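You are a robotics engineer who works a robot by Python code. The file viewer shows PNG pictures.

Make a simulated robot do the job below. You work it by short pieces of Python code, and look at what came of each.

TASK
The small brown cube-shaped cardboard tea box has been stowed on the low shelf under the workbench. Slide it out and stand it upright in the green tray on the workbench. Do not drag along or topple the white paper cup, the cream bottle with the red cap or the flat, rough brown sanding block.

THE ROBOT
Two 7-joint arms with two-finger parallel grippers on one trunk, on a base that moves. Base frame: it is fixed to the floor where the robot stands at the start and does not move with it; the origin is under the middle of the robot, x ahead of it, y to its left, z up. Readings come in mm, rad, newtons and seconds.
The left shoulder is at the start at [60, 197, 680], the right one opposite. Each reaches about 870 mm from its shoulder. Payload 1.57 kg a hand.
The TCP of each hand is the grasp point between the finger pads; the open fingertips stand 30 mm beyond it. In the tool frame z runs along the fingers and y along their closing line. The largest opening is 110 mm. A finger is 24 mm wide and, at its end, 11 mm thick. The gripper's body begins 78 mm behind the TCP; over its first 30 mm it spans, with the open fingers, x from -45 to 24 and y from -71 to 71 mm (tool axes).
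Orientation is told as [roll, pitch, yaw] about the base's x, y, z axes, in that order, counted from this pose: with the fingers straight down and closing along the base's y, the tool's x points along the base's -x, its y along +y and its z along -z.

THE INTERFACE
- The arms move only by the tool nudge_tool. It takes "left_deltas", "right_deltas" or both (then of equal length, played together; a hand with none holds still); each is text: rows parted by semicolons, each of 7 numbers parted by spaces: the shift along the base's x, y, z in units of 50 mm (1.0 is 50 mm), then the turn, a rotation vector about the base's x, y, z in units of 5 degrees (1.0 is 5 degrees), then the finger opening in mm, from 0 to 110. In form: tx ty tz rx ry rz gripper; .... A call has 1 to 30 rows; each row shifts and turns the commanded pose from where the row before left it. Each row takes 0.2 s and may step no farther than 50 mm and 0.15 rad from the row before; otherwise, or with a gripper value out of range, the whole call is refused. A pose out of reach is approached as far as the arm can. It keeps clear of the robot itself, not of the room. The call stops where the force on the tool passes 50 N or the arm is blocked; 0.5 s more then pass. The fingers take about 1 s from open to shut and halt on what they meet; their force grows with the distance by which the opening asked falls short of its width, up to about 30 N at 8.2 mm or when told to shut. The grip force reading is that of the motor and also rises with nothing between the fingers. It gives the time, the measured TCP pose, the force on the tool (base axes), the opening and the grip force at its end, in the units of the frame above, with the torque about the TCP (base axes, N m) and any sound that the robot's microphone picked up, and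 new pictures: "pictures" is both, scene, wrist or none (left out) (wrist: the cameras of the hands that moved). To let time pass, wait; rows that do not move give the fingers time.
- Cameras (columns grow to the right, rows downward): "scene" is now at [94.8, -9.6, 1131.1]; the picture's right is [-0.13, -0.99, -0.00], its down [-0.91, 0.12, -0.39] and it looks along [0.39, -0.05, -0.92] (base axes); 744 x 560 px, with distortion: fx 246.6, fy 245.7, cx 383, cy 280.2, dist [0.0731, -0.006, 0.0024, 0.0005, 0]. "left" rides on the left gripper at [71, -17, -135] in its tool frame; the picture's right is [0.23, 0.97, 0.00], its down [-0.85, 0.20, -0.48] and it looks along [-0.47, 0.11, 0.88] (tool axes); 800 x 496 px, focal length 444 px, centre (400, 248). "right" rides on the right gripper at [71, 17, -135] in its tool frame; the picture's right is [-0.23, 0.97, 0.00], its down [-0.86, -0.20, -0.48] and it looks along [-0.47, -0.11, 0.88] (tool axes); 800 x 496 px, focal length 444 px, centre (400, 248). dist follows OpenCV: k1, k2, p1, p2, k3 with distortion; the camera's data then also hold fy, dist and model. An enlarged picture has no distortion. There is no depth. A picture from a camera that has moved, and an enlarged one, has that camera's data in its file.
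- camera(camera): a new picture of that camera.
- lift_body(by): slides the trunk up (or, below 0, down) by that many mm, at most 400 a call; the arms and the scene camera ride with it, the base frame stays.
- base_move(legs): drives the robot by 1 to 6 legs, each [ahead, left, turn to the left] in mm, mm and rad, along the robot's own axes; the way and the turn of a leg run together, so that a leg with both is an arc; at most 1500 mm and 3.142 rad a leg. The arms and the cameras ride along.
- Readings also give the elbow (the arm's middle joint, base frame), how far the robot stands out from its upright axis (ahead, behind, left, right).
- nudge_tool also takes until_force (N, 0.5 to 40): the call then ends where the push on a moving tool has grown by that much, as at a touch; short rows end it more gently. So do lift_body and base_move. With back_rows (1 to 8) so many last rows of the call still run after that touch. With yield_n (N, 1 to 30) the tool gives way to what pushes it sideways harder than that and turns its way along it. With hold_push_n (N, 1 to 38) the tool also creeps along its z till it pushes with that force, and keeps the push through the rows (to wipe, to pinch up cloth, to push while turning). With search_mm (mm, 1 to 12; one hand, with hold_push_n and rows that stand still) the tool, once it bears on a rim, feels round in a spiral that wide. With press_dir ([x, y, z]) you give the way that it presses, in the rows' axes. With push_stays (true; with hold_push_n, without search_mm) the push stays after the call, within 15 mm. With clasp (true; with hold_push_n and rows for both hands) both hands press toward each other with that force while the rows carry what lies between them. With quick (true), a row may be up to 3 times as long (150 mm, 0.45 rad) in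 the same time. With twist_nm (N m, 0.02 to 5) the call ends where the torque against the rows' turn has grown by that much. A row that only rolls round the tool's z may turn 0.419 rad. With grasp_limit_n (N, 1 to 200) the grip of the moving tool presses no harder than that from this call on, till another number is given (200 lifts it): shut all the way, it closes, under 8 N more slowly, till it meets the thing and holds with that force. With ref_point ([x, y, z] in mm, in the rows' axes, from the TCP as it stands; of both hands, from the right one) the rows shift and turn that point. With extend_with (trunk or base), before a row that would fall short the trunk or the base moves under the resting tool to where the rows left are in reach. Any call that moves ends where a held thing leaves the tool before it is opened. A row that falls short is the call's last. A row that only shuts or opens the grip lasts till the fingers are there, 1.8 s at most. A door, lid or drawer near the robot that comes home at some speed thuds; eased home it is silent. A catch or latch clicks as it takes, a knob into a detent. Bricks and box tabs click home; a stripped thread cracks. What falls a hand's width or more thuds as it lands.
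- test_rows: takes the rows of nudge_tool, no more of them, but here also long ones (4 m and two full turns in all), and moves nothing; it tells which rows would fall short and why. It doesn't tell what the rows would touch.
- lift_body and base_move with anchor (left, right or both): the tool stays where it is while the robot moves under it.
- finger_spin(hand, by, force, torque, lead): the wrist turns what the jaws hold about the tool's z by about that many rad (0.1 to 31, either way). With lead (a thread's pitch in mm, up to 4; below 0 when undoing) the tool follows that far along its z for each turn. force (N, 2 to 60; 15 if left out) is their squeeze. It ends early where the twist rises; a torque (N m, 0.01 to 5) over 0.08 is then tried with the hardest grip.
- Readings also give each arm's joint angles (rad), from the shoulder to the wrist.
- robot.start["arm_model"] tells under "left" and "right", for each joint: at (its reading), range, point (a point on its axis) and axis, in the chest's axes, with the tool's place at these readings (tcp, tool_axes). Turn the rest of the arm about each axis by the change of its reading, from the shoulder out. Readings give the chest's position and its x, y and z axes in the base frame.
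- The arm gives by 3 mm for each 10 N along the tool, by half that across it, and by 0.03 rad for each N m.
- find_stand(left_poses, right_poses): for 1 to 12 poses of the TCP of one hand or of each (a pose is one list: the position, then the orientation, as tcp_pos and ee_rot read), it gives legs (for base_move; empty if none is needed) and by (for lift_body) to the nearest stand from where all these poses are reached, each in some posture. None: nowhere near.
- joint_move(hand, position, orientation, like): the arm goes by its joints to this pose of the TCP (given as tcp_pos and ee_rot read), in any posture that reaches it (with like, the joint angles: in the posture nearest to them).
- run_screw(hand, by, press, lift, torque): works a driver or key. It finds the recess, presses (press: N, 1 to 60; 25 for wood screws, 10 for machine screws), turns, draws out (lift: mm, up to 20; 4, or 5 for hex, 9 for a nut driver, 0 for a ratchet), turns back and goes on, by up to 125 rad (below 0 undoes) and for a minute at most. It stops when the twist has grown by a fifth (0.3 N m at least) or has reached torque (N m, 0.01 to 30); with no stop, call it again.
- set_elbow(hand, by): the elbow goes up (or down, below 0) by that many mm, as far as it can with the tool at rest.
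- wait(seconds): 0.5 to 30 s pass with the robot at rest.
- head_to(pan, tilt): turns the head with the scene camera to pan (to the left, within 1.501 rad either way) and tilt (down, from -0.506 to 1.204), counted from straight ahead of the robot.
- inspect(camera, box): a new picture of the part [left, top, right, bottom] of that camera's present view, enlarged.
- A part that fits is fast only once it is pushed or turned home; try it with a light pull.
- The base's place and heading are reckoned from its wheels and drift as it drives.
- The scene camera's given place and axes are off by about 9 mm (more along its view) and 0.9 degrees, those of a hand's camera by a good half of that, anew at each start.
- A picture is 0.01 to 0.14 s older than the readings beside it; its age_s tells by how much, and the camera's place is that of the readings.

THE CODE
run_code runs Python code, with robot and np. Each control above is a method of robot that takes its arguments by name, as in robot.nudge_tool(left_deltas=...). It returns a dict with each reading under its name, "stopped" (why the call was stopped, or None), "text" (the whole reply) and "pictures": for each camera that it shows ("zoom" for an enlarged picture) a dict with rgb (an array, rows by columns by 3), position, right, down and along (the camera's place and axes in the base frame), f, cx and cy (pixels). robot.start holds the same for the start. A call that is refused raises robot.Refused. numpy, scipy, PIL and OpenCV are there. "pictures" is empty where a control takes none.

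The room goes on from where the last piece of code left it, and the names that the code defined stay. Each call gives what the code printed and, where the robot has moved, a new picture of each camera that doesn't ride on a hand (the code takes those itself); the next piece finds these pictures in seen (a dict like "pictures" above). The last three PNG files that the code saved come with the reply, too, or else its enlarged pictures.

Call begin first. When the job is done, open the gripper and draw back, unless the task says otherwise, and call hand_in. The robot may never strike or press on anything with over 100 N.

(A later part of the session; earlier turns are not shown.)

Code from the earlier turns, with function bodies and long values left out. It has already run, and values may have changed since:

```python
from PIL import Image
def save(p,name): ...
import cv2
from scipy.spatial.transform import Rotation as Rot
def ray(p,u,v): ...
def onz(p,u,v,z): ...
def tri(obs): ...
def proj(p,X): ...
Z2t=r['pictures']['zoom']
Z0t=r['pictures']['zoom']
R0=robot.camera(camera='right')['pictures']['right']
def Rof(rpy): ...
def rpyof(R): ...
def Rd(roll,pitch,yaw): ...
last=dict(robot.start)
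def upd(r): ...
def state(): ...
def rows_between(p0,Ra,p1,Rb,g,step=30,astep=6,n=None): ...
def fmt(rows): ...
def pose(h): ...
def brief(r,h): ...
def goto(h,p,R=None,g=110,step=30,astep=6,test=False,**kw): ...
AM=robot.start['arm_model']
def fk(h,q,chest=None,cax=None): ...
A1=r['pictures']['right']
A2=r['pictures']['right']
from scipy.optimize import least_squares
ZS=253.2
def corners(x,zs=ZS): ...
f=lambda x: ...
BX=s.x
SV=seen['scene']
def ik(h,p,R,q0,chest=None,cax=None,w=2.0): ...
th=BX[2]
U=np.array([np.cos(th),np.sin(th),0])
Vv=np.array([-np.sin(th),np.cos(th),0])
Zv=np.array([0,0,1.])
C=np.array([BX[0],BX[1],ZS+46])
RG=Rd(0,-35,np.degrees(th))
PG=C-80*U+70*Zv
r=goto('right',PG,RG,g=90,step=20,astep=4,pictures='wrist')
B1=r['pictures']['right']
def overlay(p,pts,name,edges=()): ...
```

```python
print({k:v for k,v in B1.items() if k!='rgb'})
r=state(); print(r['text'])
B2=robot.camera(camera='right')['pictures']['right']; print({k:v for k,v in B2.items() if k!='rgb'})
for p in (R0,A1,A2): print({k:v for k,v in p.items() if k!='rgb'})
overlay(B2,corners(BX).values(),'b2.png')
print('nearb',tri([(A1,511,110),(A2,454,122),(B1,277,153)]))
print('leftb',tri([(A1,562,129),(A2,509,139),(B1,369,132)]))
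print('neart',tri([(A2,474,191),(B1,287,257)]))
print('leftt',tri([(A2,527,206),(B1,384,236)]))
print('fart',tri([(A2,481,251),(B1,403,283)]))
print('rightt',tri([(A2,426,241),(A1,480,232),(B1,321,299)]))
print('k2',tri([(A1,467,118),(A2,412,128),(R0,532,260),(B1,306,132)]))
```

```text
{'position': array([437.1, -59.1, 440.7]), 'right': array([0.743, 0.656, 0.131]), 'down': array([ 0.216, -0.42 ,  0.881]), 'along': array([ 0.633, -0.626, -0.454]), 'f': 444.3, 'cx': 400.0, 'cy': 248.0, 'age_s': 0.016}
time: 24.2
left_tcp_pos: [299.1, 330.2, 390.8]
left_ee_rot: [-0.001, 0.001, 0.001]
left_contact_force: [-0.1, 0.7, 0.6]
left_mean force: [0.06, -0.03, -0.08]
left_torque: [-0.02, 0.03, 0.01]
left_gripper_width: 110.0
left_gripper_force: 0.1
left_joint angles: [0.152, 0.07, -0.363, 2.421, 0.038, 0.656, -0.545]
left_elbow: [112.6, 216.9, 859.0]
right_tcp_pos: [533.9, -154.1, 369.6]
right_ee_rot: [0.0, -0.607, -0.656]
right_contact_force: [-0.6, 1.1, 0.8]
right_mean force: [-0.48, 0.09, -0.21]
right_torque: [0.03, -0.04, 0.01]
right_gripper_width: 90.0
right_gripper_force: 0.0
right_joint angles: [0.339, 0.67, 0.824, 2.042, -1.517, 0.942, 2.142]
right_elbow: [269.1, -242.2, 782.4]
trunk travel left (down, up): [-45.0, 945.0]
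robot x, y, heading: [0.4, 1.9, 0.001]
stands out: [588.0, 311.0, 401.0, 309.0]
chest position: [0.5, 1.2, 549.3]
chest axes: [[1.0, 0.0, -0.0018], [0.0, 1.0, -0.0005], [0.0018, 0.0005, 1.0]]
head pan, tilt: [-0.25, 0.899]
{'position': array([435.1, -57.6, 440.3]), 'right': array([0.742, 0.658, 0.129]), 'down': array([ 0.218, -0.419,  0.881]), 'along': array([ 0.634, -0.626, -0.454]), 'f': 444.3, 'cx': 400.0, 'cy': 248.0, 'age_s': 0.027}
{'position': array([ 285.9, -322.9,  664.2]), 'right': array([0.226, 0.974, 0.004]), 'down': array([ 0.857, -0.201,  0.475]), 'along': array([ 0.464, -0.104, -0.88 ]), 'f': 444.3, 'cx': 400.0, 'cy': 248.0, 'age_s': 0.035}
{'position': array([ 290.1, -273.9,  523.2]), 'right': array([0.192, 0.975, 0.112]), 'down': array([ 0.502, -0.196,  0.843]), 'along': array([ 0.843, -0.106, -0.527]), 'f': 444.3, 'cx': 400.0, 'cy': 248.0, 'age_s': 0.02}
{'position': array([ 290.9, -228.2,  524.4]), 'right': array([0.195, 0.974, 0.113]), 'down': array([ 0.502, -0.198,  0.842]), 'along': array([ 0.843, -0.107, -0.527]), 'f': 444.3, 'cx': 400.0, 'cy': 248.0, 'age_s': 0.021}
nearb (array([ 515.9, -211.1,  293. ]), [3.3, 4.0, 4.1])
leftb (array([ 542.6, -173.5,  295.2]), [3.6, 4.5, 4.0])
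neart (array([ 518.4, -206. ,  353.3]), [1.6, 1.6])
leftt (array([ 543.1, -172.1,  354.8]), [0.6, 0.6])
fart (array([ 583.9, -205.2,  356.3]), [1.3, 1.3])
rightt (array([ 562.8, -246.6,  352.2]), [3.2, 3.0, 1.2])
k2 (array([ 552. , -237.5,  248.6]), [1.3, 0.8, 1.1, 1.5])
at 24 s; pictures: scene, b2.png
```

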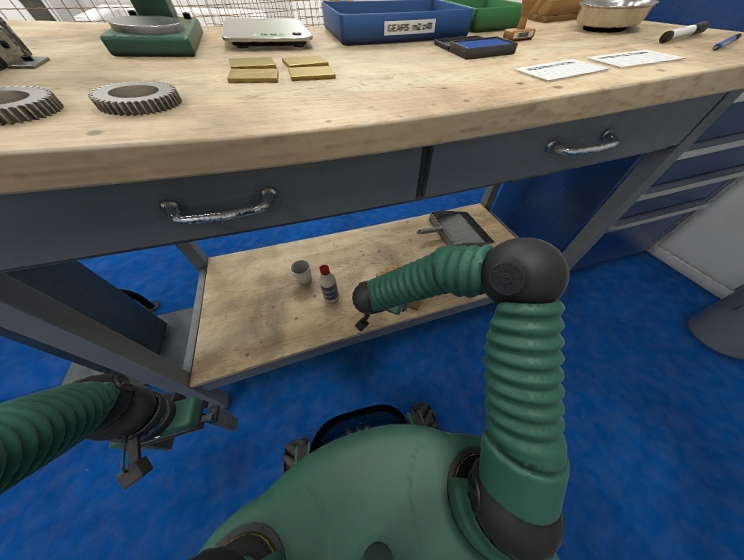

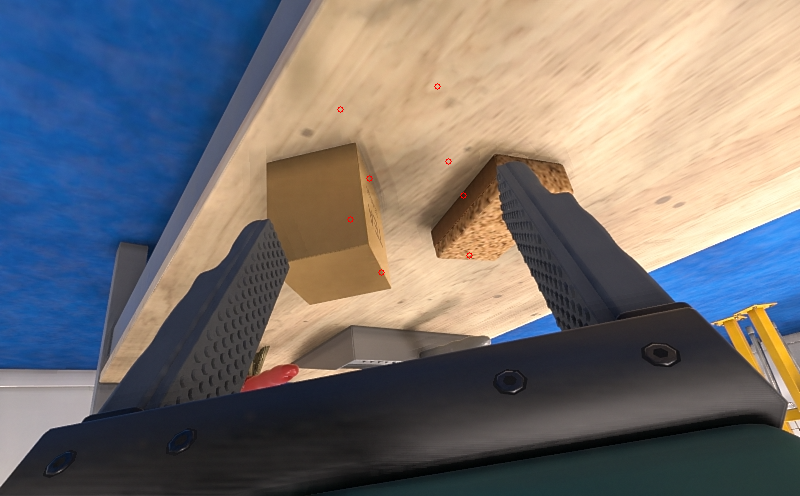

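```python
r=upd(robot.wait(seconds=2)); print(r['text'][-300:])
B3=robot.camera(camera='right')['pictures']['right']; save(B3,'b3.png')
r=upd(robot.wait(seconds=2))
r=robot.inspect(camera='right',box=[200,100,460,340]); B4z=r['pictures']['zoom']; save(B4z,'b4z.png')
B4=robot.camera(camera='right')['pictures']['right']
print(np.abs(B4['rgb'].astype(float)-B3['rgb'])[100:320,240:420].mean(),np.abs(B2['rgb'].astype(float)-B3['rgb'])[100:320,240:420].mean(),np.abs(B2['rgb'].astype(float)-B1['rgb'])[100:320,240:420].mean())
```

```text
ht_elbow: [269.1, -242.2, 782.4]
trunk travel left (down, up): [-45.0, 945.0]
robot x, y, heading: [0.4, 1.9, 0.001]
stands out: [588.0, 311.0, 401.0, 309.0]
chest position: [0.5, 1.2, 549.3]
chest axes: [[1.0, 0.0, -0.0018], [0.0, 1.0, -0.0005], [0.0018, 0.0005, 1.0]]
head pan, tilt: [-0.25, 0.899]
7.926363636363637 7.392079124579125 10.662045454545455
at 28 s; pictures: scene, b3.png, b4z.png
```

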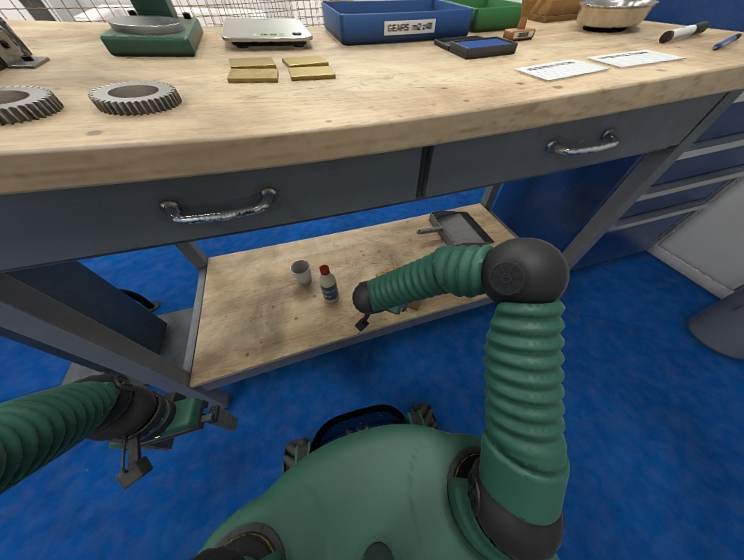

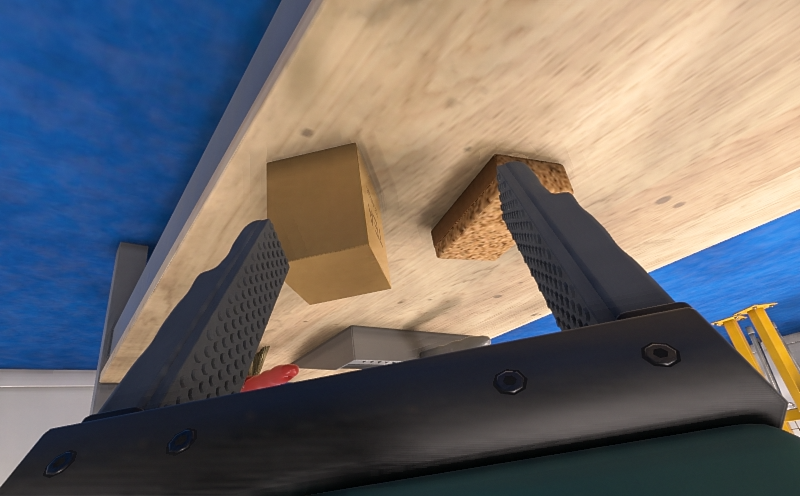

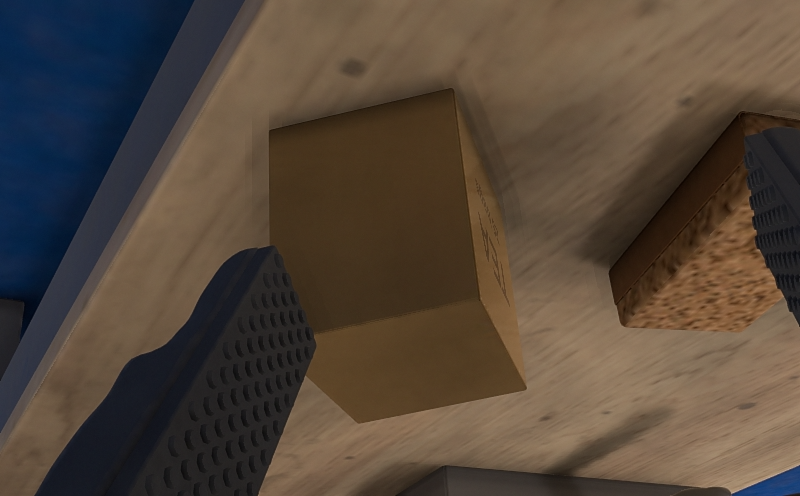

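```python
obs2=[(B4z,'nearb',269,130),(B4z,'leftb',453,88),(B4z,'leftt',479,299),(B4z,'fart',527,389),(B4z,'rightt',359,423)]
for zs in (253,249):
    f=lambda x:np.concatenate([(proj(p,corners(x,zs)[n])-[u,v])*444/p['f'] for p,n,u,v in obs2])
    s=least_squares(f,BX); print(zs,s.x,np.degrees(s.x[2]),s.fun.round(1))
    if zs==253: BX2=s.x
print(corners(BX2))
print('block',[onz(B3,u,v,ZS) for u,v in [(431,232),(497,154)]], 'edge',[onz(B3,u,v,ZS) for u,v in [(322,0),(135,320)]])
```

```text
253 [ 585.13  -265.856   -0.665   69.098   58.987   72.534] -38.09628046164111 [ 0.2 -0.   0.6 -0.  -0.8  0.   0.4  0.4 -0.3 -0.4]
249 [ 588.334 -270.303   -0.665   70.573   60.247   74.083] -38.096280459887595 [ 0.2 -0.   0.6 -0.  -0.8  0.   0.4  0.4 -0.3 -0.4]
{'nearb': array([ 539.744, -267.75 ,  253.2  ]), 'neart': array([ 539.744, -267.75 ,  325.734]), 'rightb': array([ 594.122, -310.383,  253.2  ]), 'rightt': array([ 594.122, -310.383,  325.734]), 'farb': array([ 630.516, -263.961,  253.2  ]), 'fart': array([ 630.516, -263.961,  325.734]), 'leftb': array([ 576.138, -221.329,  253.2  ]), 'leftt': array([ 576.138, -221.329,  325.734])}
block [array([ 701.101, -279.223,  253.2  ]), array([ 664.234, -177.853,  253.2  ])] edge [array([ 508.918, -155.591,  253.2  ]), array([ 544.329, -580.626,  253.2  ])]
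at 28 s; pictures: none, as the robot has not moved
```

```python
C=np.array([BX2[0],BX2[1],ZS+46]); PG=C-75*U+75*Zv
r=goto('right',PG,RG,g=92,step=15,astep=4)
state(); B5=robot.camera(camera='right')['pictures']['right']; overlay(B5,corners(BX2).values(),'b5.png')
```

```text
stop: None | pos [525.8, -219.9, 373.2] rpy [  0.1 -35.1 -38. ] F [-0.3, -0.1, 1.0] w 92.1 0.1 elbow [241.2, -268.3, 795.1] q [0.508, 0.586, 0.801, 2.138, -1.58, 0.813, 2.107] chest [0.4, 1.0, 549.0]
at 30 s; pictures: scene, b5.png
```

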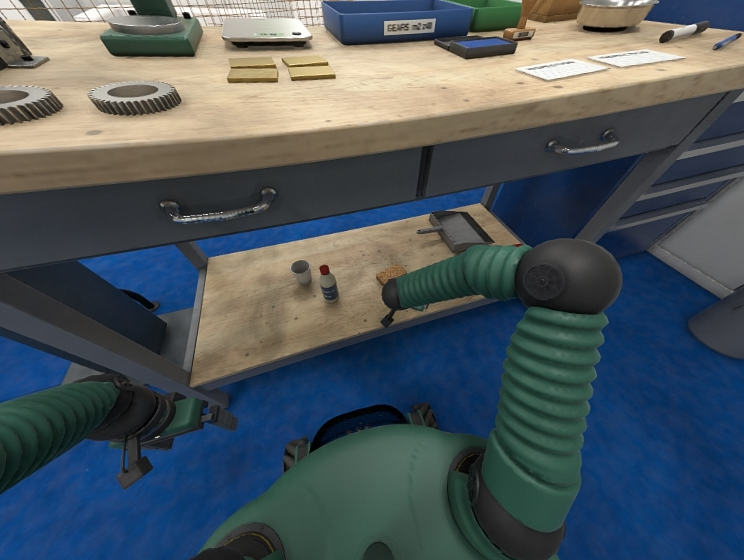

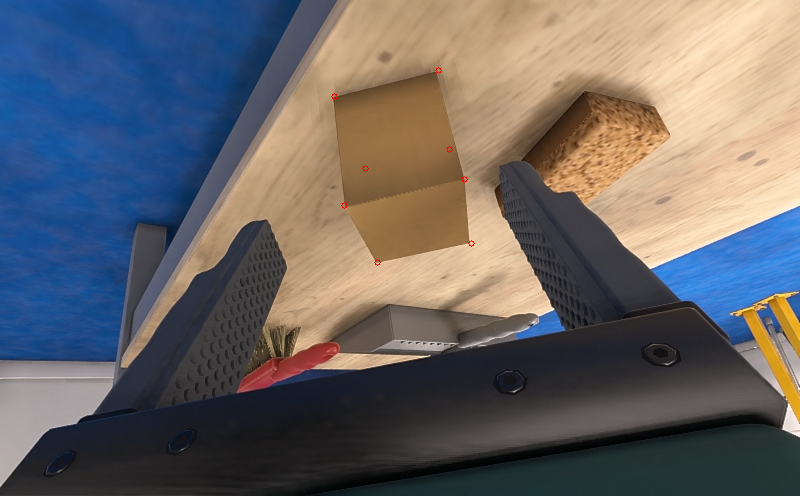

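```python
r=goto('right',C-38*U+35*Zv,RG,g=92,step=10,until_force=6,pictures='wrist'); overlay(r['pictures']['right'],corners(BX2).values(),'b6.png')
```

```text
stop: None | pos [555.9, -243.6, 334.7] rpy [  0.1 -35.1 -38. ] F [0.2, 0.4, 0.5] w 92.1 0.0 elbow [273.1, -279.8, 766.0] q [0.48, 0.731, 0.705, 2.035, -1.703, 0.794, 2.126] chest [0.5, 1.0, 549.0]
at 33 s; pictures: scene, b6.png
```

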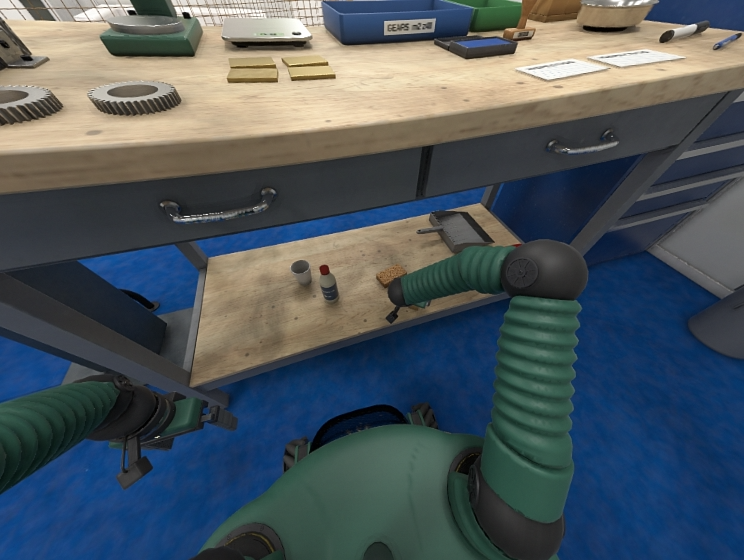

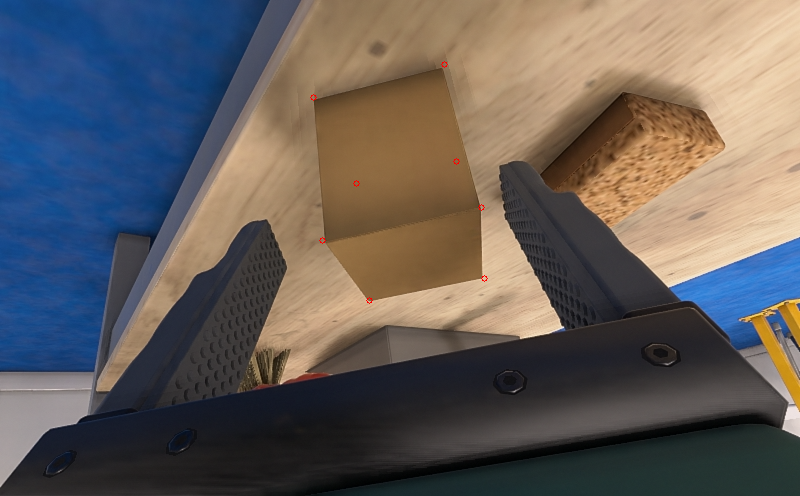

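```python
r=goto('right',C-1*U,RG,g=92,step=10,until_force=6)
state(); B7=robot.camera(camera='right')['pictures']['right']
p,R=pose('right')
tips=[p+R@np.array([sx*12,sy*46,30]) for sx in(-1,1) for sy in (-1,1)]
overlay(B7,list(corners(BX2).values())+tips,'b7.png')
```

```text
stop: None | pos [583.9, -264.5, 300.1] rpy [  0.1 -35.  -37.6] F [0.8, 0.0, 0.1] w 92.1 0.0 elbow [295.0, -296.2, 729.2] q [0.48, 0.866, 0.653, 1.915, -1.789, 0.771, 2.1] chest [1.8, 0.1, 549.6]
at 36 s; pictures: scene, b7.png
```

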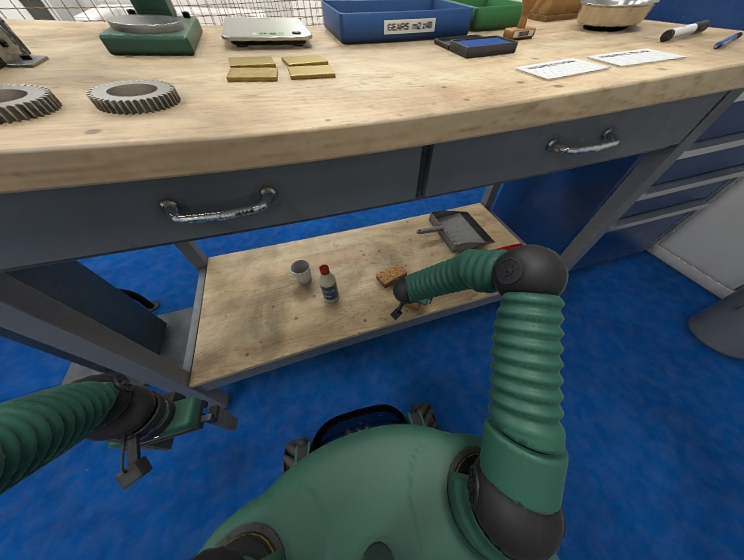

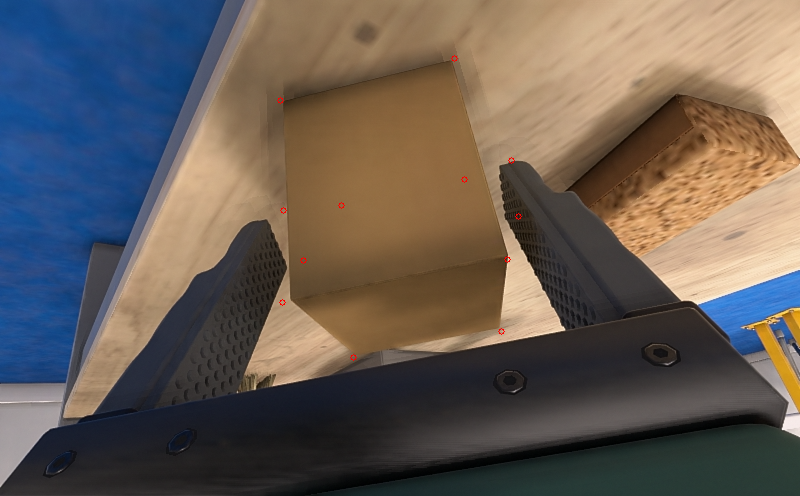

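```python
p,R=pose('right')
r=goto('right',p+5*Vv,RG,g=92,step=10)
r=upd(robot.nudge_tool(right_deltas='0 0 0 0 0 0 70; 0 0 0 0 0 0 70',grasp_limit_n=14)); brief(r,'right')
r=upd(robot.nudge_tool(right_deltas='0 0 0 0 0 0 0; 0 0 0 0 0 0 0; 0 0 0 0 0 0 0',grasp_limit_n=14,pictures='wrist')); brief(r,'right')
G1=r['pictures']['right']; overlay(G1,list(corners(BX2).values()),'g1.png')
r=state(); print(r['right_mean force'],r['right_torque']); PGRASP=pose('right')
```

```text
stop: None | pos [585.8, -261.8, 297.6] rpy [ -0.1 -35.  -38.1] F [0.6, 0.3, -0.7] w 92.1 0.1 elbow [299.0, -293.8, 724.7] q [0.466, 0.874, 0.653, 1.895, -1.772, 0.784, 2.094] chest [1.7, 0.1, 549.6]
stop: None | pos [586.9, -260.5, 298.9] rpy [ -0.2 -34.9 -38. ] F [0.1, 0.2, 0.0] w 69.8 0.0 elbow [299.0, -293.8, 724.7] q [0.463, 0.876, 0.653, 1.89, -1.761, 0.784, 2.082] chest [1.8, 0.1, 549.6]
stop: None | pos [586.5, -262.1, 299.2] rpy [ -0.1 -34.6 -38.1] F [-0.8, 0.5, 1.1] w 58.9 13.9 elbow [296.7, -292.1, 726.4] q [0.466, 0.873, 0.654, 1.892, -1.756, 0.78, 2.079] chest [1.6, 0.2, 549.6]
[-0.94, -0.33, 1.69] [0.03, 0.01, -0.01]
at 40 s; pictures: scene, g1.png
```

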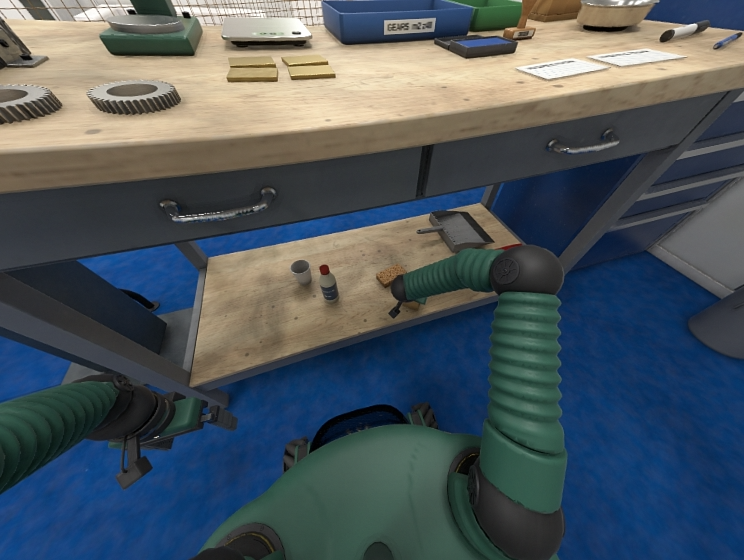

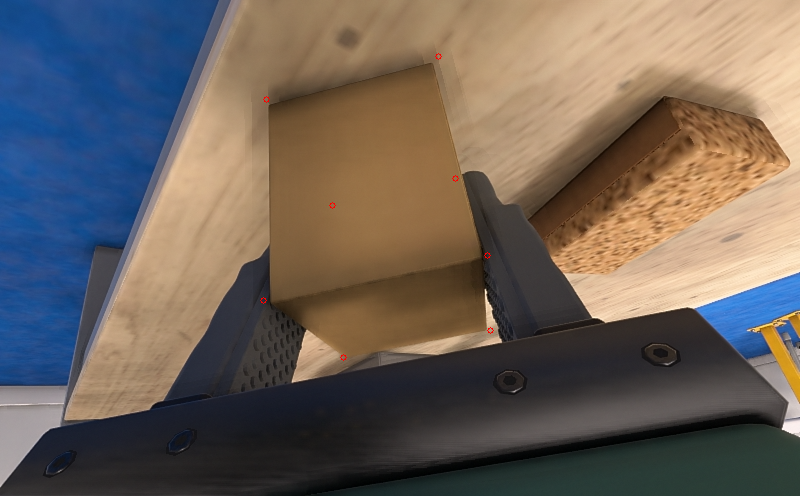

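```python
p,R=pose('right')
N=np.array([np.cos(np.radians(4.7)),np.sin(np.radians(4.7)),0])
goto('right',p-130*N+1*Zv,R,g=0,step=10,test=True)
r=goto('right',p-60*N+0.5*Zv,R,g=0,step=6,until_force=10,pictures='wrist'); save(r['pictures']['right'],'s1.png')
```

```text
every row is in reach
stop: None | pos [526.5, -265.4, 299.6] rpy [  0.1 -34.7 -38.1] F [0.2, 0.5, 0.7] w 58.9 14.0 elbow [276.6, -298.2, 750.5] q [0.538, 0.784, 0.677, 2.135, -1.901, 0.787, 2.285] chest [0.4, 0.2, 550.5]
at 42 s; pictures: scene, s1.png
```

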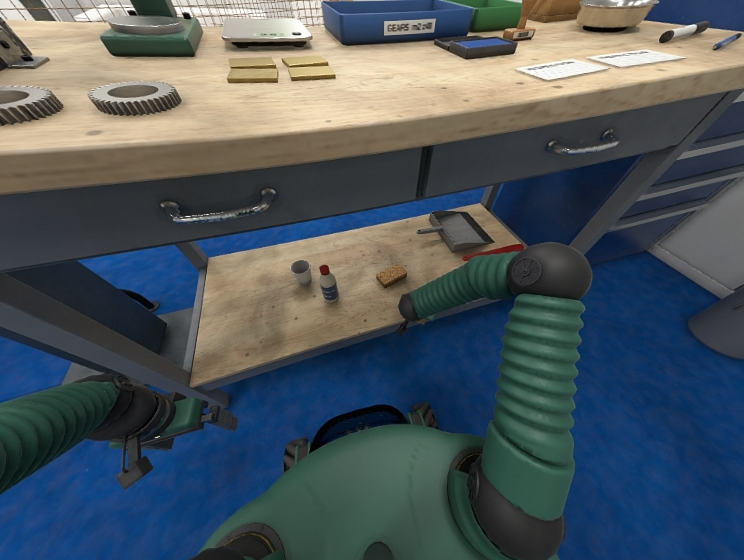

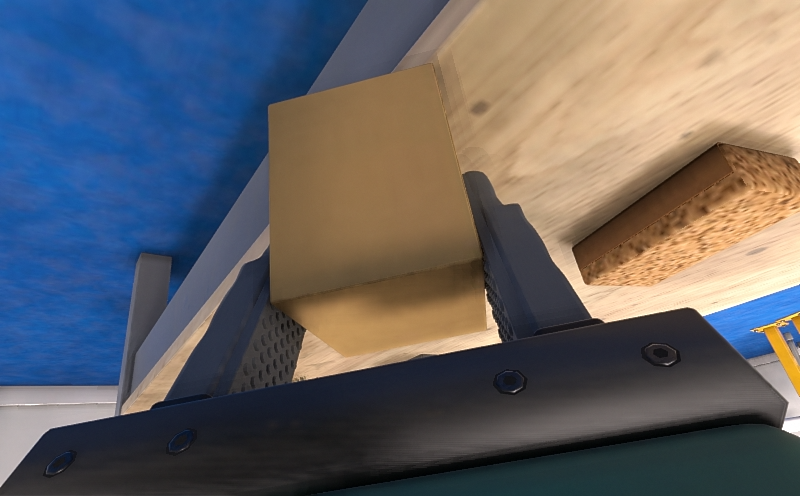

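```python
p,R=pose('right')
r=goto('right',p-62*N+0.5*Zv,PGRASP[1],g=0,step=8,until_force=10)
p,R=pose('right')
r=goto('right',p+60*Zv,PGRASP[1],g=0,step=15,pictures='wrist'); save(r['pictures']['right'],'s2.png')
r=state(); print(r['right_mean force'])
r=upd(robot.head_to(pan=1.5,tilt=0.8)); save(r['pictures']['scene'],'hl.png')
r=upd(robot.head_to(pan=-1.5,tilt=0.8))
```

```text
stop: None | pos [466.7, -269.2, 300.2] rpy [ -0.2 -34.6 -38.1] F [0.7, -0.5, 0.5] w 58.9 14.2 elbow [254.8, -305.1, 771.3] q [0.602, 0.7, 0.698, 2.365, -2.039, 0.81, 2.478] chest [0.4, 0.1, 550.5]
stop: None | pos [466.5, -271.6, 360.6] rpy [ -0.1 -34.7 -38.1] F [1.0, 0.3, 0.0] w 58.9 13.7 elbow [202.0, -277.0, 818.4] q [0.653, 0.463, 0.763, 2.377, -1.765, 0.672, 2.26] chest [0.3, 0.2, 550.5]
[-0.05, -0.11, -0.48]
at 52 s; pictures: scene, s2.png, hl.png
```

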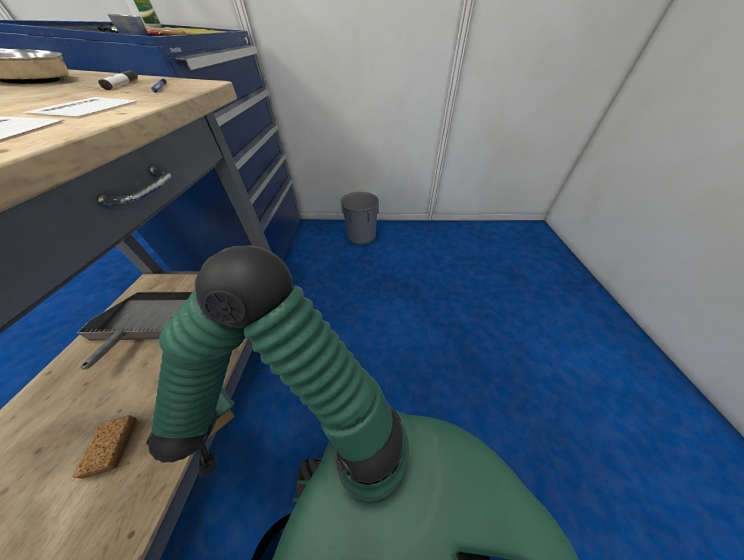

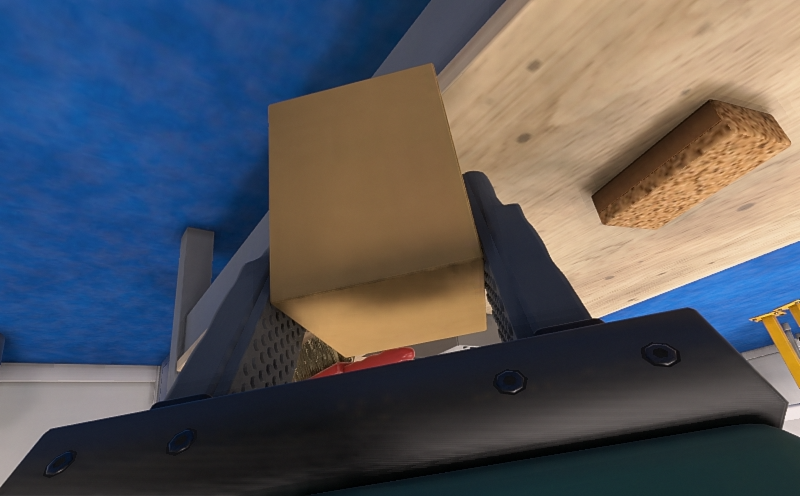

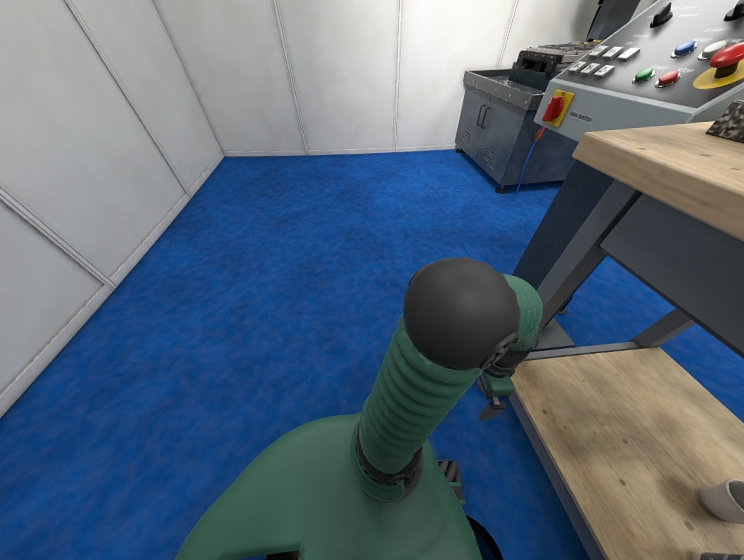

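```python
HR=seen['scene']
print('wall',[onz(HR,u,v,0) for u,v in [(546,221),(740,432),(640,320)]],'bin',onz(HR,362,243,0),'leg',onz(HR,300,221,0))
print('bench corner',onz(HR,231,83,900))
for zz in (938,):
    print('tray',[onz(Z0t,u,v,zz) for u,v in [(142,152),(318,152),(258,226)]],[onz(Z2t,u,v,zz) for u,v in [(115,214),(268,189),(236,261)]])
print('tray base',onz(Z0t,250,279,900),onz(Z2t,240,307,900),'stamp',onz(Z0t,430,345,900),onz(Z2t,385,330,900))
print(last['stands out'])
```

```text
wall [array([-1038.92 , -1786.208,     0.   ]), array([-1150.523,  -464.023,     0.   ]), array([-1134.049,  -917.743,     0.   ])] bin [  277.06  -1433.653     0.   ] leg [  774.924 -1665.469     0.   ]
bench corner [ 504.942 -922.951  900.   ]
tray [array([1085.354, -428.721,  938.   ]), array([1084.958, -566.462,  938.   ]), array([ 899.229, -433.421,  938.   ])] [array([1139.284, -452.659,  938.   ]), array([1129.418, -592.801,  938.   ]), array([ 931.844, -455.719,  938.   ])]
tray base [ 905.841 -443.153  900.   ] [ 943.508 -456.247  900.   ] stamp [ 792.798 -498.87   900.   ] [ 816.295 -505.295  900.   ]
[512.0, 311.0, 400.0, 338.0]
at 52 s; pictures: none, as the robot has not moved
```

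```python
r=upd(robot.head_to(pan=0,tilt=0.8))
r=upd(robot.base_move(legs=[[-250,0,0]])); brief(r,'right'); print(r['robot x, y, heading'],r['stands out'])
assert r['stopped'] is None and r['right_tcp_pos'][0]<240
r=upd(robot.lift_body(by=380)); brief(r,'right')
assert r['stopped'] is None
r=upd(robot.lift_body(by=380)); brief(r,'right'); brief(r,'left')
r=upd(robot.head_to(pan=-0.3,tilt=0.7))
T1=r['pictures']['scene']
```

```text
stop: None | pos [215.3, -270.5, 360.0] rpy [ -0.1 -34.5 -38. ] F [0.4, -0.4, -1.4] w 58.9 14.5 elbow [-48.1, -274.6, 815.0] q [0.651, 0.464, 0.763, 2.377, -1.766, 0.672, 2.262] chest [-249.0, 0.7, 549.1]
[-249.5, 0.7, -0.007] [512.0, 325.0, 400.0, 338.0]
stop: None | pos [215.9, -268.7, 739.2] rpy [  0.  -34.6 -38. ] F [-0.1, -1.0, -0.6] w 58.9 14.5 elbow [-46.0, -274.7, 1195.1] q [0.646, 0.466, 0.756, 2.377, -1.77, 0.672, 2.269] chest [-248.2, 1.6, 930.1]
stop: None | pos [216.5, -270.1, 1119.6] rpy [  0.  -34.6 -38. ] F [-0.4, -0.2, -0.8] w 58.9 14.2 elbow [-45.4, -274.5, 1577.2] q [0.651, 0.464, 0.759, 2.379, -1.77, 0.672, 2.267] chest [-248.7, 0.6, 1309.2]
stop: None | pos [49.9, 329.7, 1149.9] rpy [0.1 0.1 0.1] F [0.3, 0.3, 0.8] w 110.0 0.0 elbow [-136.4, 215.5, 1620.0] q [0.161, 0.072, -0.353, 2.423, 0.038, 0.653, -0.543] chest [-248.7, 0.6, 1309.2]
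at 68 s; pictures: scene
```

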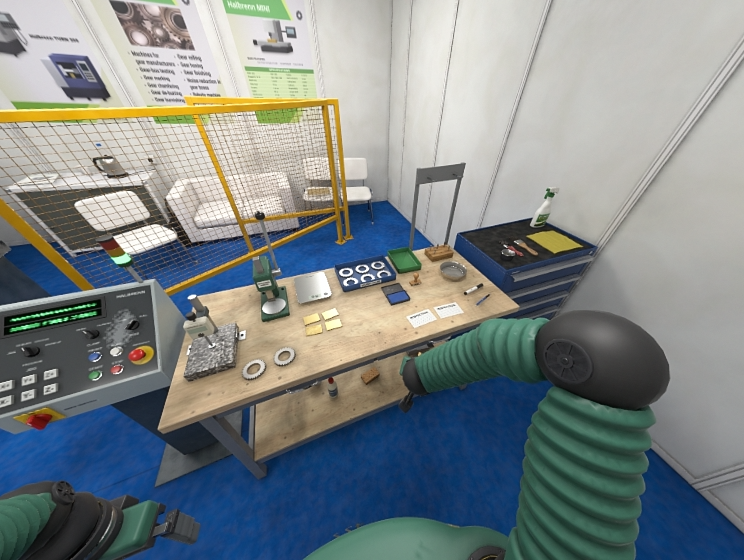

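```python
r=robot.inspect(camera='scene',box=[345,230,475,328]); T1z=r['pictures']['zoom']; save(T1z,'t1z.png')
```

```text
at 68 s; pictures: t1z.png
```

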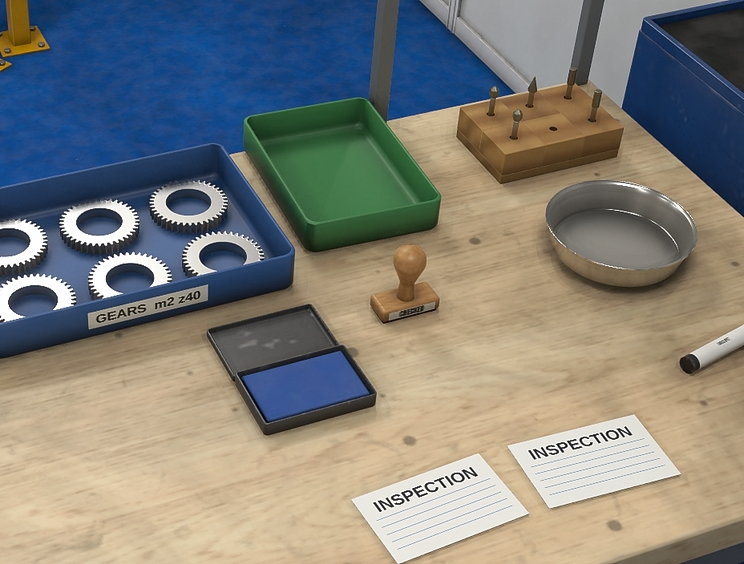

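```python
print('card',tri([(T1z,352,498),(Z2t,401,469),(Z0t,398,515)]))
print('FL',tri([(T1z,244,118),(Z2t,115,214),(Z0t,142,152)]))
print('FR',tri([(T1z,366,97),(Z2t,268,189),(Z0t,318,152)]))
print('NL',tri([(T1z,309,222),(Z2t,236,261),(Z0t,258,226)]))
print('NLb',tri([(T1z,310,251),(Z2t,240,307),(Z0t,250,279)]))
print('stamp top',tri([(T1z,410,250),(Z2t,376,224),(Z0t,467,219)]))
print('NR',onz(T1z,440,198,938))
print('wheels',[onz(SV,u,v,100) for u,v in [(290,441),(425,404),(365,405)]])
for hd,bx,by in [(40,120,-400),(35,130,-380),(45,110,-400)]:
    A=Rot.from_euler('z',hd,degrees=True).as_matrix()
    for p,cz in (([1000,-515,1080],1280),([1000,-515,950],1200),([1000,-515,950],1150)):
        q,e,P=ik('right',np.array(p),Rd(0,-35,4),last['right_joint angles'],chest=[bx,by,cz],cax=A.T); print(hd,cz,q,round(e,1),'sh',P[1],'elbow',P[3])
```

```text
card (array([ 595. , -367.8,  904.7]), [1.3, 3.5, 3.8])
FL (array([1119.1, -443.4,  936.4]), [2.0, 6.5, 6.7])
FR (array([1122.4, -588. ,  934.4]), [1.6, 5.4, 5.6])
NL (array([ 922.7, -448. ,  935.8]), [1.9, 6.0, 5.3])
NLb (array([ 916.9, -446.5,  902.8]), [0.8, 5.8, 6.6])
stamp top (array([ 809.5, -503.8,  973.7]), [0.6, 4.6, 4.2])
NR [ 919.474 -586.266  938.   ]
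wheels [array([280.666, 230.051, 100.   ]), array([ 270.049, -206.699,  100.   ]), array([316.357, -10.776, 100.   ])]
40 1280 [ 1.166  1.274  1.013  1.071 -1.334  0.708  0.541] 0.1 sh [ 291.434 -512.683 1281.3  ] elbow [ 574.882 -622.297 1354.757]
40 1200 [ 0.581  1.157 -0.279  1.052 -2.465 -0.4    2.599] 0.1 sh [ 291.416 -512.653 1201.3  ] elbow [ 588.476 -487.47  1295.503]
40 1150 [ 1.166  1.274  1.013  1.071 -1.334  0.708  0.541] 0.1 sh [ 291.434 -512.683 1151.3  ] elbow [ 574.882 -622.297 1224.757]
35 1280 [ 1.09   1.281  1.025  1.066 -1.336  0.712  0.526] 0.1 sh [ 290.96  -507.191 1281.3  ] elbow [ 573.629 -619.922 1353.023]
35 1200 [ 1.065  1.355  0.961  1.047 -1.382  0.631  0.567] 0.1 sh [ 290.96 -507.19 1201.3 ] elbow [ 580.19  -616.085 1248.644]
35 1150 [ 1.09   1.281  1.025  1.066 -1.336  0.712  0.526] 0.1 sh [ 290.96  -507.191 1151.3  ] elbow [ 573.629 -619.922 1223.023]
45 1280 [ 0.691  1.066 -0.287  1.06  -2.526 -0.481  2.633] 0.1 sh [ 290.587 -497.289 1281.3  ] elbow [ 578.332 -480.054 1402.374]
45 1200 [ 0.702  1.161 -0.267  1.041 -2.459 -0.409  2.566] 0.1 sh [ 290.588 -497.289 1201.3  ] elbow [ 588.681 -481.769 1294.32 ]
45 1150 [ 0.691  1.066 -0.287  1.06  -2.526 -0.481  2.633] 0.1 sh [ 290.587 -497.289 1151.3  ] elbow [ 578.332 -480.054 1272.374]
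at 68 s; pictures: none, as the robot has not moved
```

```python
hd=np.radians(35)
r=upd(robot.base_move(legs=[[0,-385,0],[0,0,hd+0.007],[290*np.cos(hd),-290*np.sin(hd),0]])); brief(r,'right'); print(r['robot x, y, heading'],r['stands out'])
r=upd(robot.head_to(pan=-0.55,tilt=1.1)); T2=r['pictures']['scene']
```

```text
stop: None | pos [578.0, -327.5, 1118.9] rpy [  0.1 -34.4  -2.2] F [0.2, 0.9, -0.7] w 58.9 14.2 elbow [367.7, -484.0, 1576.8] q [0.653, 0.461, 0.761, 2.381, -1.768, 0.67, 2.265] chest [45.3, -382.4, 1309.8]
[36.0, -380.2, 0.63] [512.0, 331.0, 396.0, 343.0]
at 75 s; pictures: scene
```

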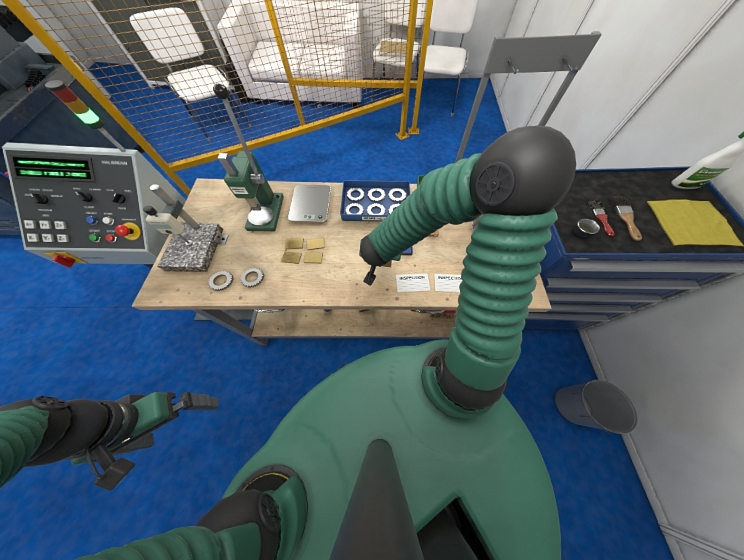

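```python
h=last['robot x, y, heading'][2]
r=upd(robot.base_move(legs=[[65*np.cos(h),-65*np.sin(h),0]])); brief(r,'right'); print(r['robot x, y, heading'])
RP=Rd(0,-34.6,4)
goto('right',[850,-440,1100],RP,g=0,test=True)
r=goto('right',[850,-440,1100],RP,g=0,step=20); state(); C1=robot.camera(camera='right')['pictures']['right']; save(C1,'c1.png')
r=goto('right',[870,-600,1100],RP,g=0,step=20); state(); C2=robot.camera(camera='right')['pictures']['right']; save(C2,'c2.png')
```

```text
stop: None | pos [648.9, -330.3, 1117.9] rpy [  0.2 -34.2  -2.4] F [0.0, -0.2, 0.3] w 58.9 14.7 elbow [432.6, -485.4, 1577.8] q [0.663, 0.461, 0.756, 2.382, -1.778, 0.66, 2.265] chest [114.9, -382.7, 1308.4]
[104.4, -379.0, 0.631]
every row is in reach
stop: None | pos [846.1, -438.3, 1100.3] rpy [ -0.1 -34.7   4. ] F [0.9, -0.5, -0.6] w 58.9 14.5 elbow [500.4, -545.9, 1515.8] q [0.874, 0.744, 0.49, 1.817, -1.557, 0.3, 1.412] chest [110.4, -381.3, 1308.5]
stop: None | pos [869.6, -598.8, 1099.8] rpy [ -0.2 -34.7   4.1] F [1.5, -0.7, -0.4] w 58.9 13.6 elbow [480.3, -661.2, 1485.4] q [1.344, 0.892, 0.698, 1.669, -1.19, 0.29, 0.632] chest [108.9, -381.1, 1307.8]
at 84 s; pictures: scene, c1.png, c2.png
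```

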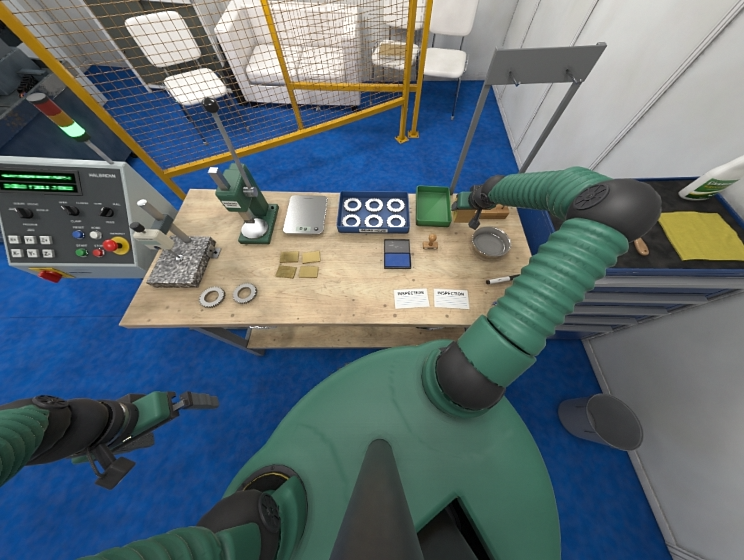

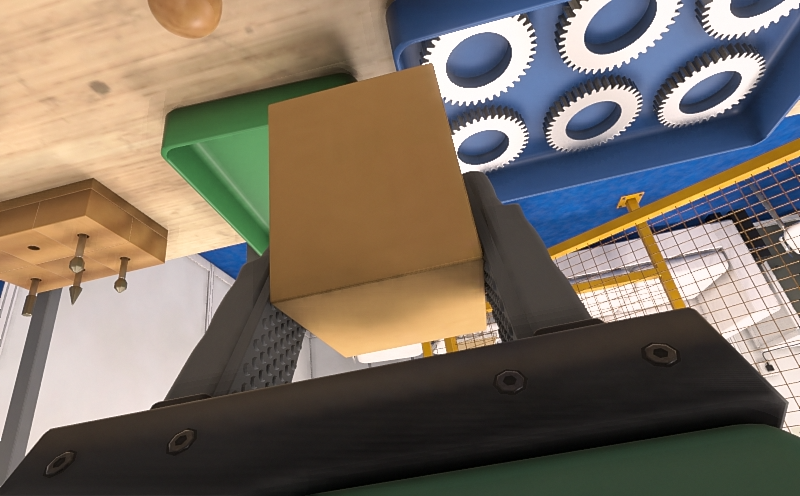

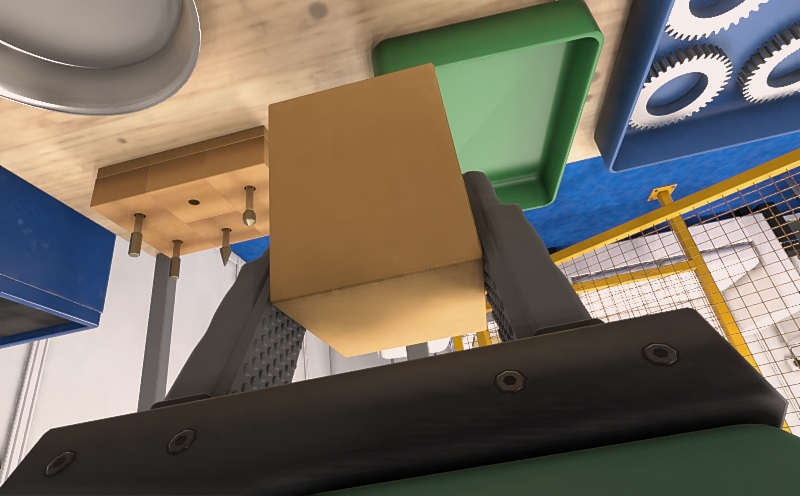

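```python
print('knot',tri([(C1,99,88),(C2,318,11)]))
print('block corner',tri([(C1,93,178),(C2,263,126)]))
print('hole',tri([(C1,34,248),(C2,194,202)]))
print('tray NRb',tri([(C1,166,112),(C2,376,44)]))
for zz in (930,935):
    print(zz,'NR',onz(C1,163,151,zz),'right side',onz(C1,258,254,zz),'NL',onz(C2,602,33,zz),'FL',onz(C2,553,203,zz),'left side',onz(C2,580,120,zz),'near',onz(C2,440,66,zz),onz(C1,265,122,zz),'far',onz(C2,522,210,zz))
print('stamp',onz(C1,185,5,965))
T3=seen['scene']
print([onz(T3,u,v,935) for u,v in [(416,186),(449,186),(416,224),(450,224)]])
```

```text
knot (array([ 909.9, -632.8,  906.5]), [0.1, 0.1])
block corner (array([ 996.5, -703.6,  906.5]), [0.0, 0.0])
hole (array([1025.7, -774. ,  947.6]), [0.6, 0.6])
tray NRb (array([ 938.4, -601. ,  909.8]), [0.2, 0.2])
930 NR [ 956.016 -611.894  930.   ] right side [1137.873 -612.465  930.   ] NL [ 947.076 -452.944  930.   ] FL [1159.729 -445.474  930.   ] left side [1030.554 -447.345  930.   ] near [ 949.041 -560.913  930.   ] [ 945.952 -527.799  930.   ] far [1163.423 -478.655  930.   ]
935 NR [ 950.923 -608.152  935.   ] right side [1129.03  -608.711  935.   ] NL [ 942.659 -455.851  935.   ] FL [1150.907 -448.536  935.   ] left side [1024.408 -450.368  935.   ] near [ 944.583 -561.584  935.   ] [ 941.066 -525.791  935.   ] far [1154.525 -481.03   935.   ]
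stamp [ 831.425 -520.217  965.   ]
[array([1125.996, -439.333,  935.   ]), array([1135.698, -590.472,  935.   ]), array([ 903.226, -444.291,  935.   ]), array([ 913.322, -587.206,  935.   ])]
at 84 s; pictures: none, as the robot has not moved
```

```python
RP=Rd(0,-34.7,2)
r=goto('right',[920,-524,1090],RP,g=0,step=20)
r=upd(robot.lift_body(by=-120,anchor='right')); brief(r,'right')
p0,Ra=pose('right')
rows=rows_between(p0,Ra,[1012,-524,1030],RP,0)+rows_between([1012,-524,1030],RP,[1012,-524,945],RP,0)
print(robot.test_rows(right_deltas=fmt(rows))['text'])
for p in ([1012,-524,1030],[1012,-524,950]):
    q,e,P=ik('right',np.array(p),RP,last['right_joint angles']); print(q,round(e,1),'sh',P[1],'elbow',P[3])
```

```text
stop: None | pos [919.4, -523.9, 1090.2] rpy [  0.1 -34.5   2.3] F [-0.1, -0.6, -0.4] w 58.9 14.4 elbow [528.0, -610.6, 1456.3] q [1.096, 0.991, 0.653, 1.466, -1.222, 0.394, 0.789] chest [109.8, -381.5, 1310.2]
stop: None | pos [918.5, -526.4, 1090.9] rpy [  0.1 -34.5   2.3] F [0.2, -0.4, -0.6] w 58.9 14.3 elbow [490.8, -620.6, 1375.3] q [1.227, 0.857, 0.908, 1.41, -1.009, 0.654, 0.543] chest [109.0, -382.5, 1189.1]
every row is in reach
[ 0.952  1.259  0.885  0.748 -1.012  0.796  0.286] 0.1 sh [ 272.204 -506.794 1190.076] elbow [ 567.808 -576.906 1263.949]
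[ 0.938  1.382  0.831  0.747 -1.064  0.667  0.329] 0.1 sh [ 272.204 -506.793 1190.076] elbow [ 575.074 -576.235 1224.753]
at 88 s; pictures: scene
```

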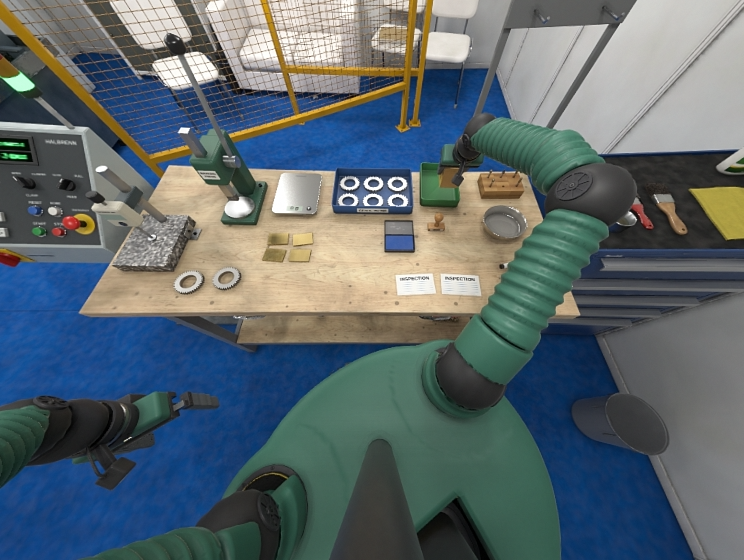

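```python
r=goto('right',[1020,-524,1070],RP,g=0,step=15)
r=goto('right',[1020,-524,1022],RP,g=0,step=12,until_force=5)
state(); D1=robot.camera(camera='right')['pictures']['right']
overlay(D1,[[938,-455,940],[938,-604,940],[1143,-452,940],[1143,-604,940]],'d1.png')
r=robot.inspect(camera='scene',box=[390,130,510,240]); save(r['pictures']['zoom'],'d1s.png')
```

```text
stop: None | pos [1021.8, -522.9, 1069.5] rpy [  0.3 -34.7   1.9] F [0.1, -0.3, -0.4] w 58.9 14.2 elbow [568.4, -556.3, 1264.2] q [0.894, 1.253, 0.904, 0.578, -0.946, 0.911, 0.183] chest [109.2, -382.5, 1189.1]
stop: None | pos [1019.3, -524.5, 1021.3] rpy [  0.3 -34.6   1.9] F [-0.1, -0.3, -0.8] w 58.9 14.3 elbow [573.0, -568.7, 1256.1] q [0.922, 1.288, 0.857, 0.674, -0.962, 0.799, 0.237] chest [111.0, -380.2, 1188.4]
at 93 s; pictures: scene, d1.png, d1s.png
```

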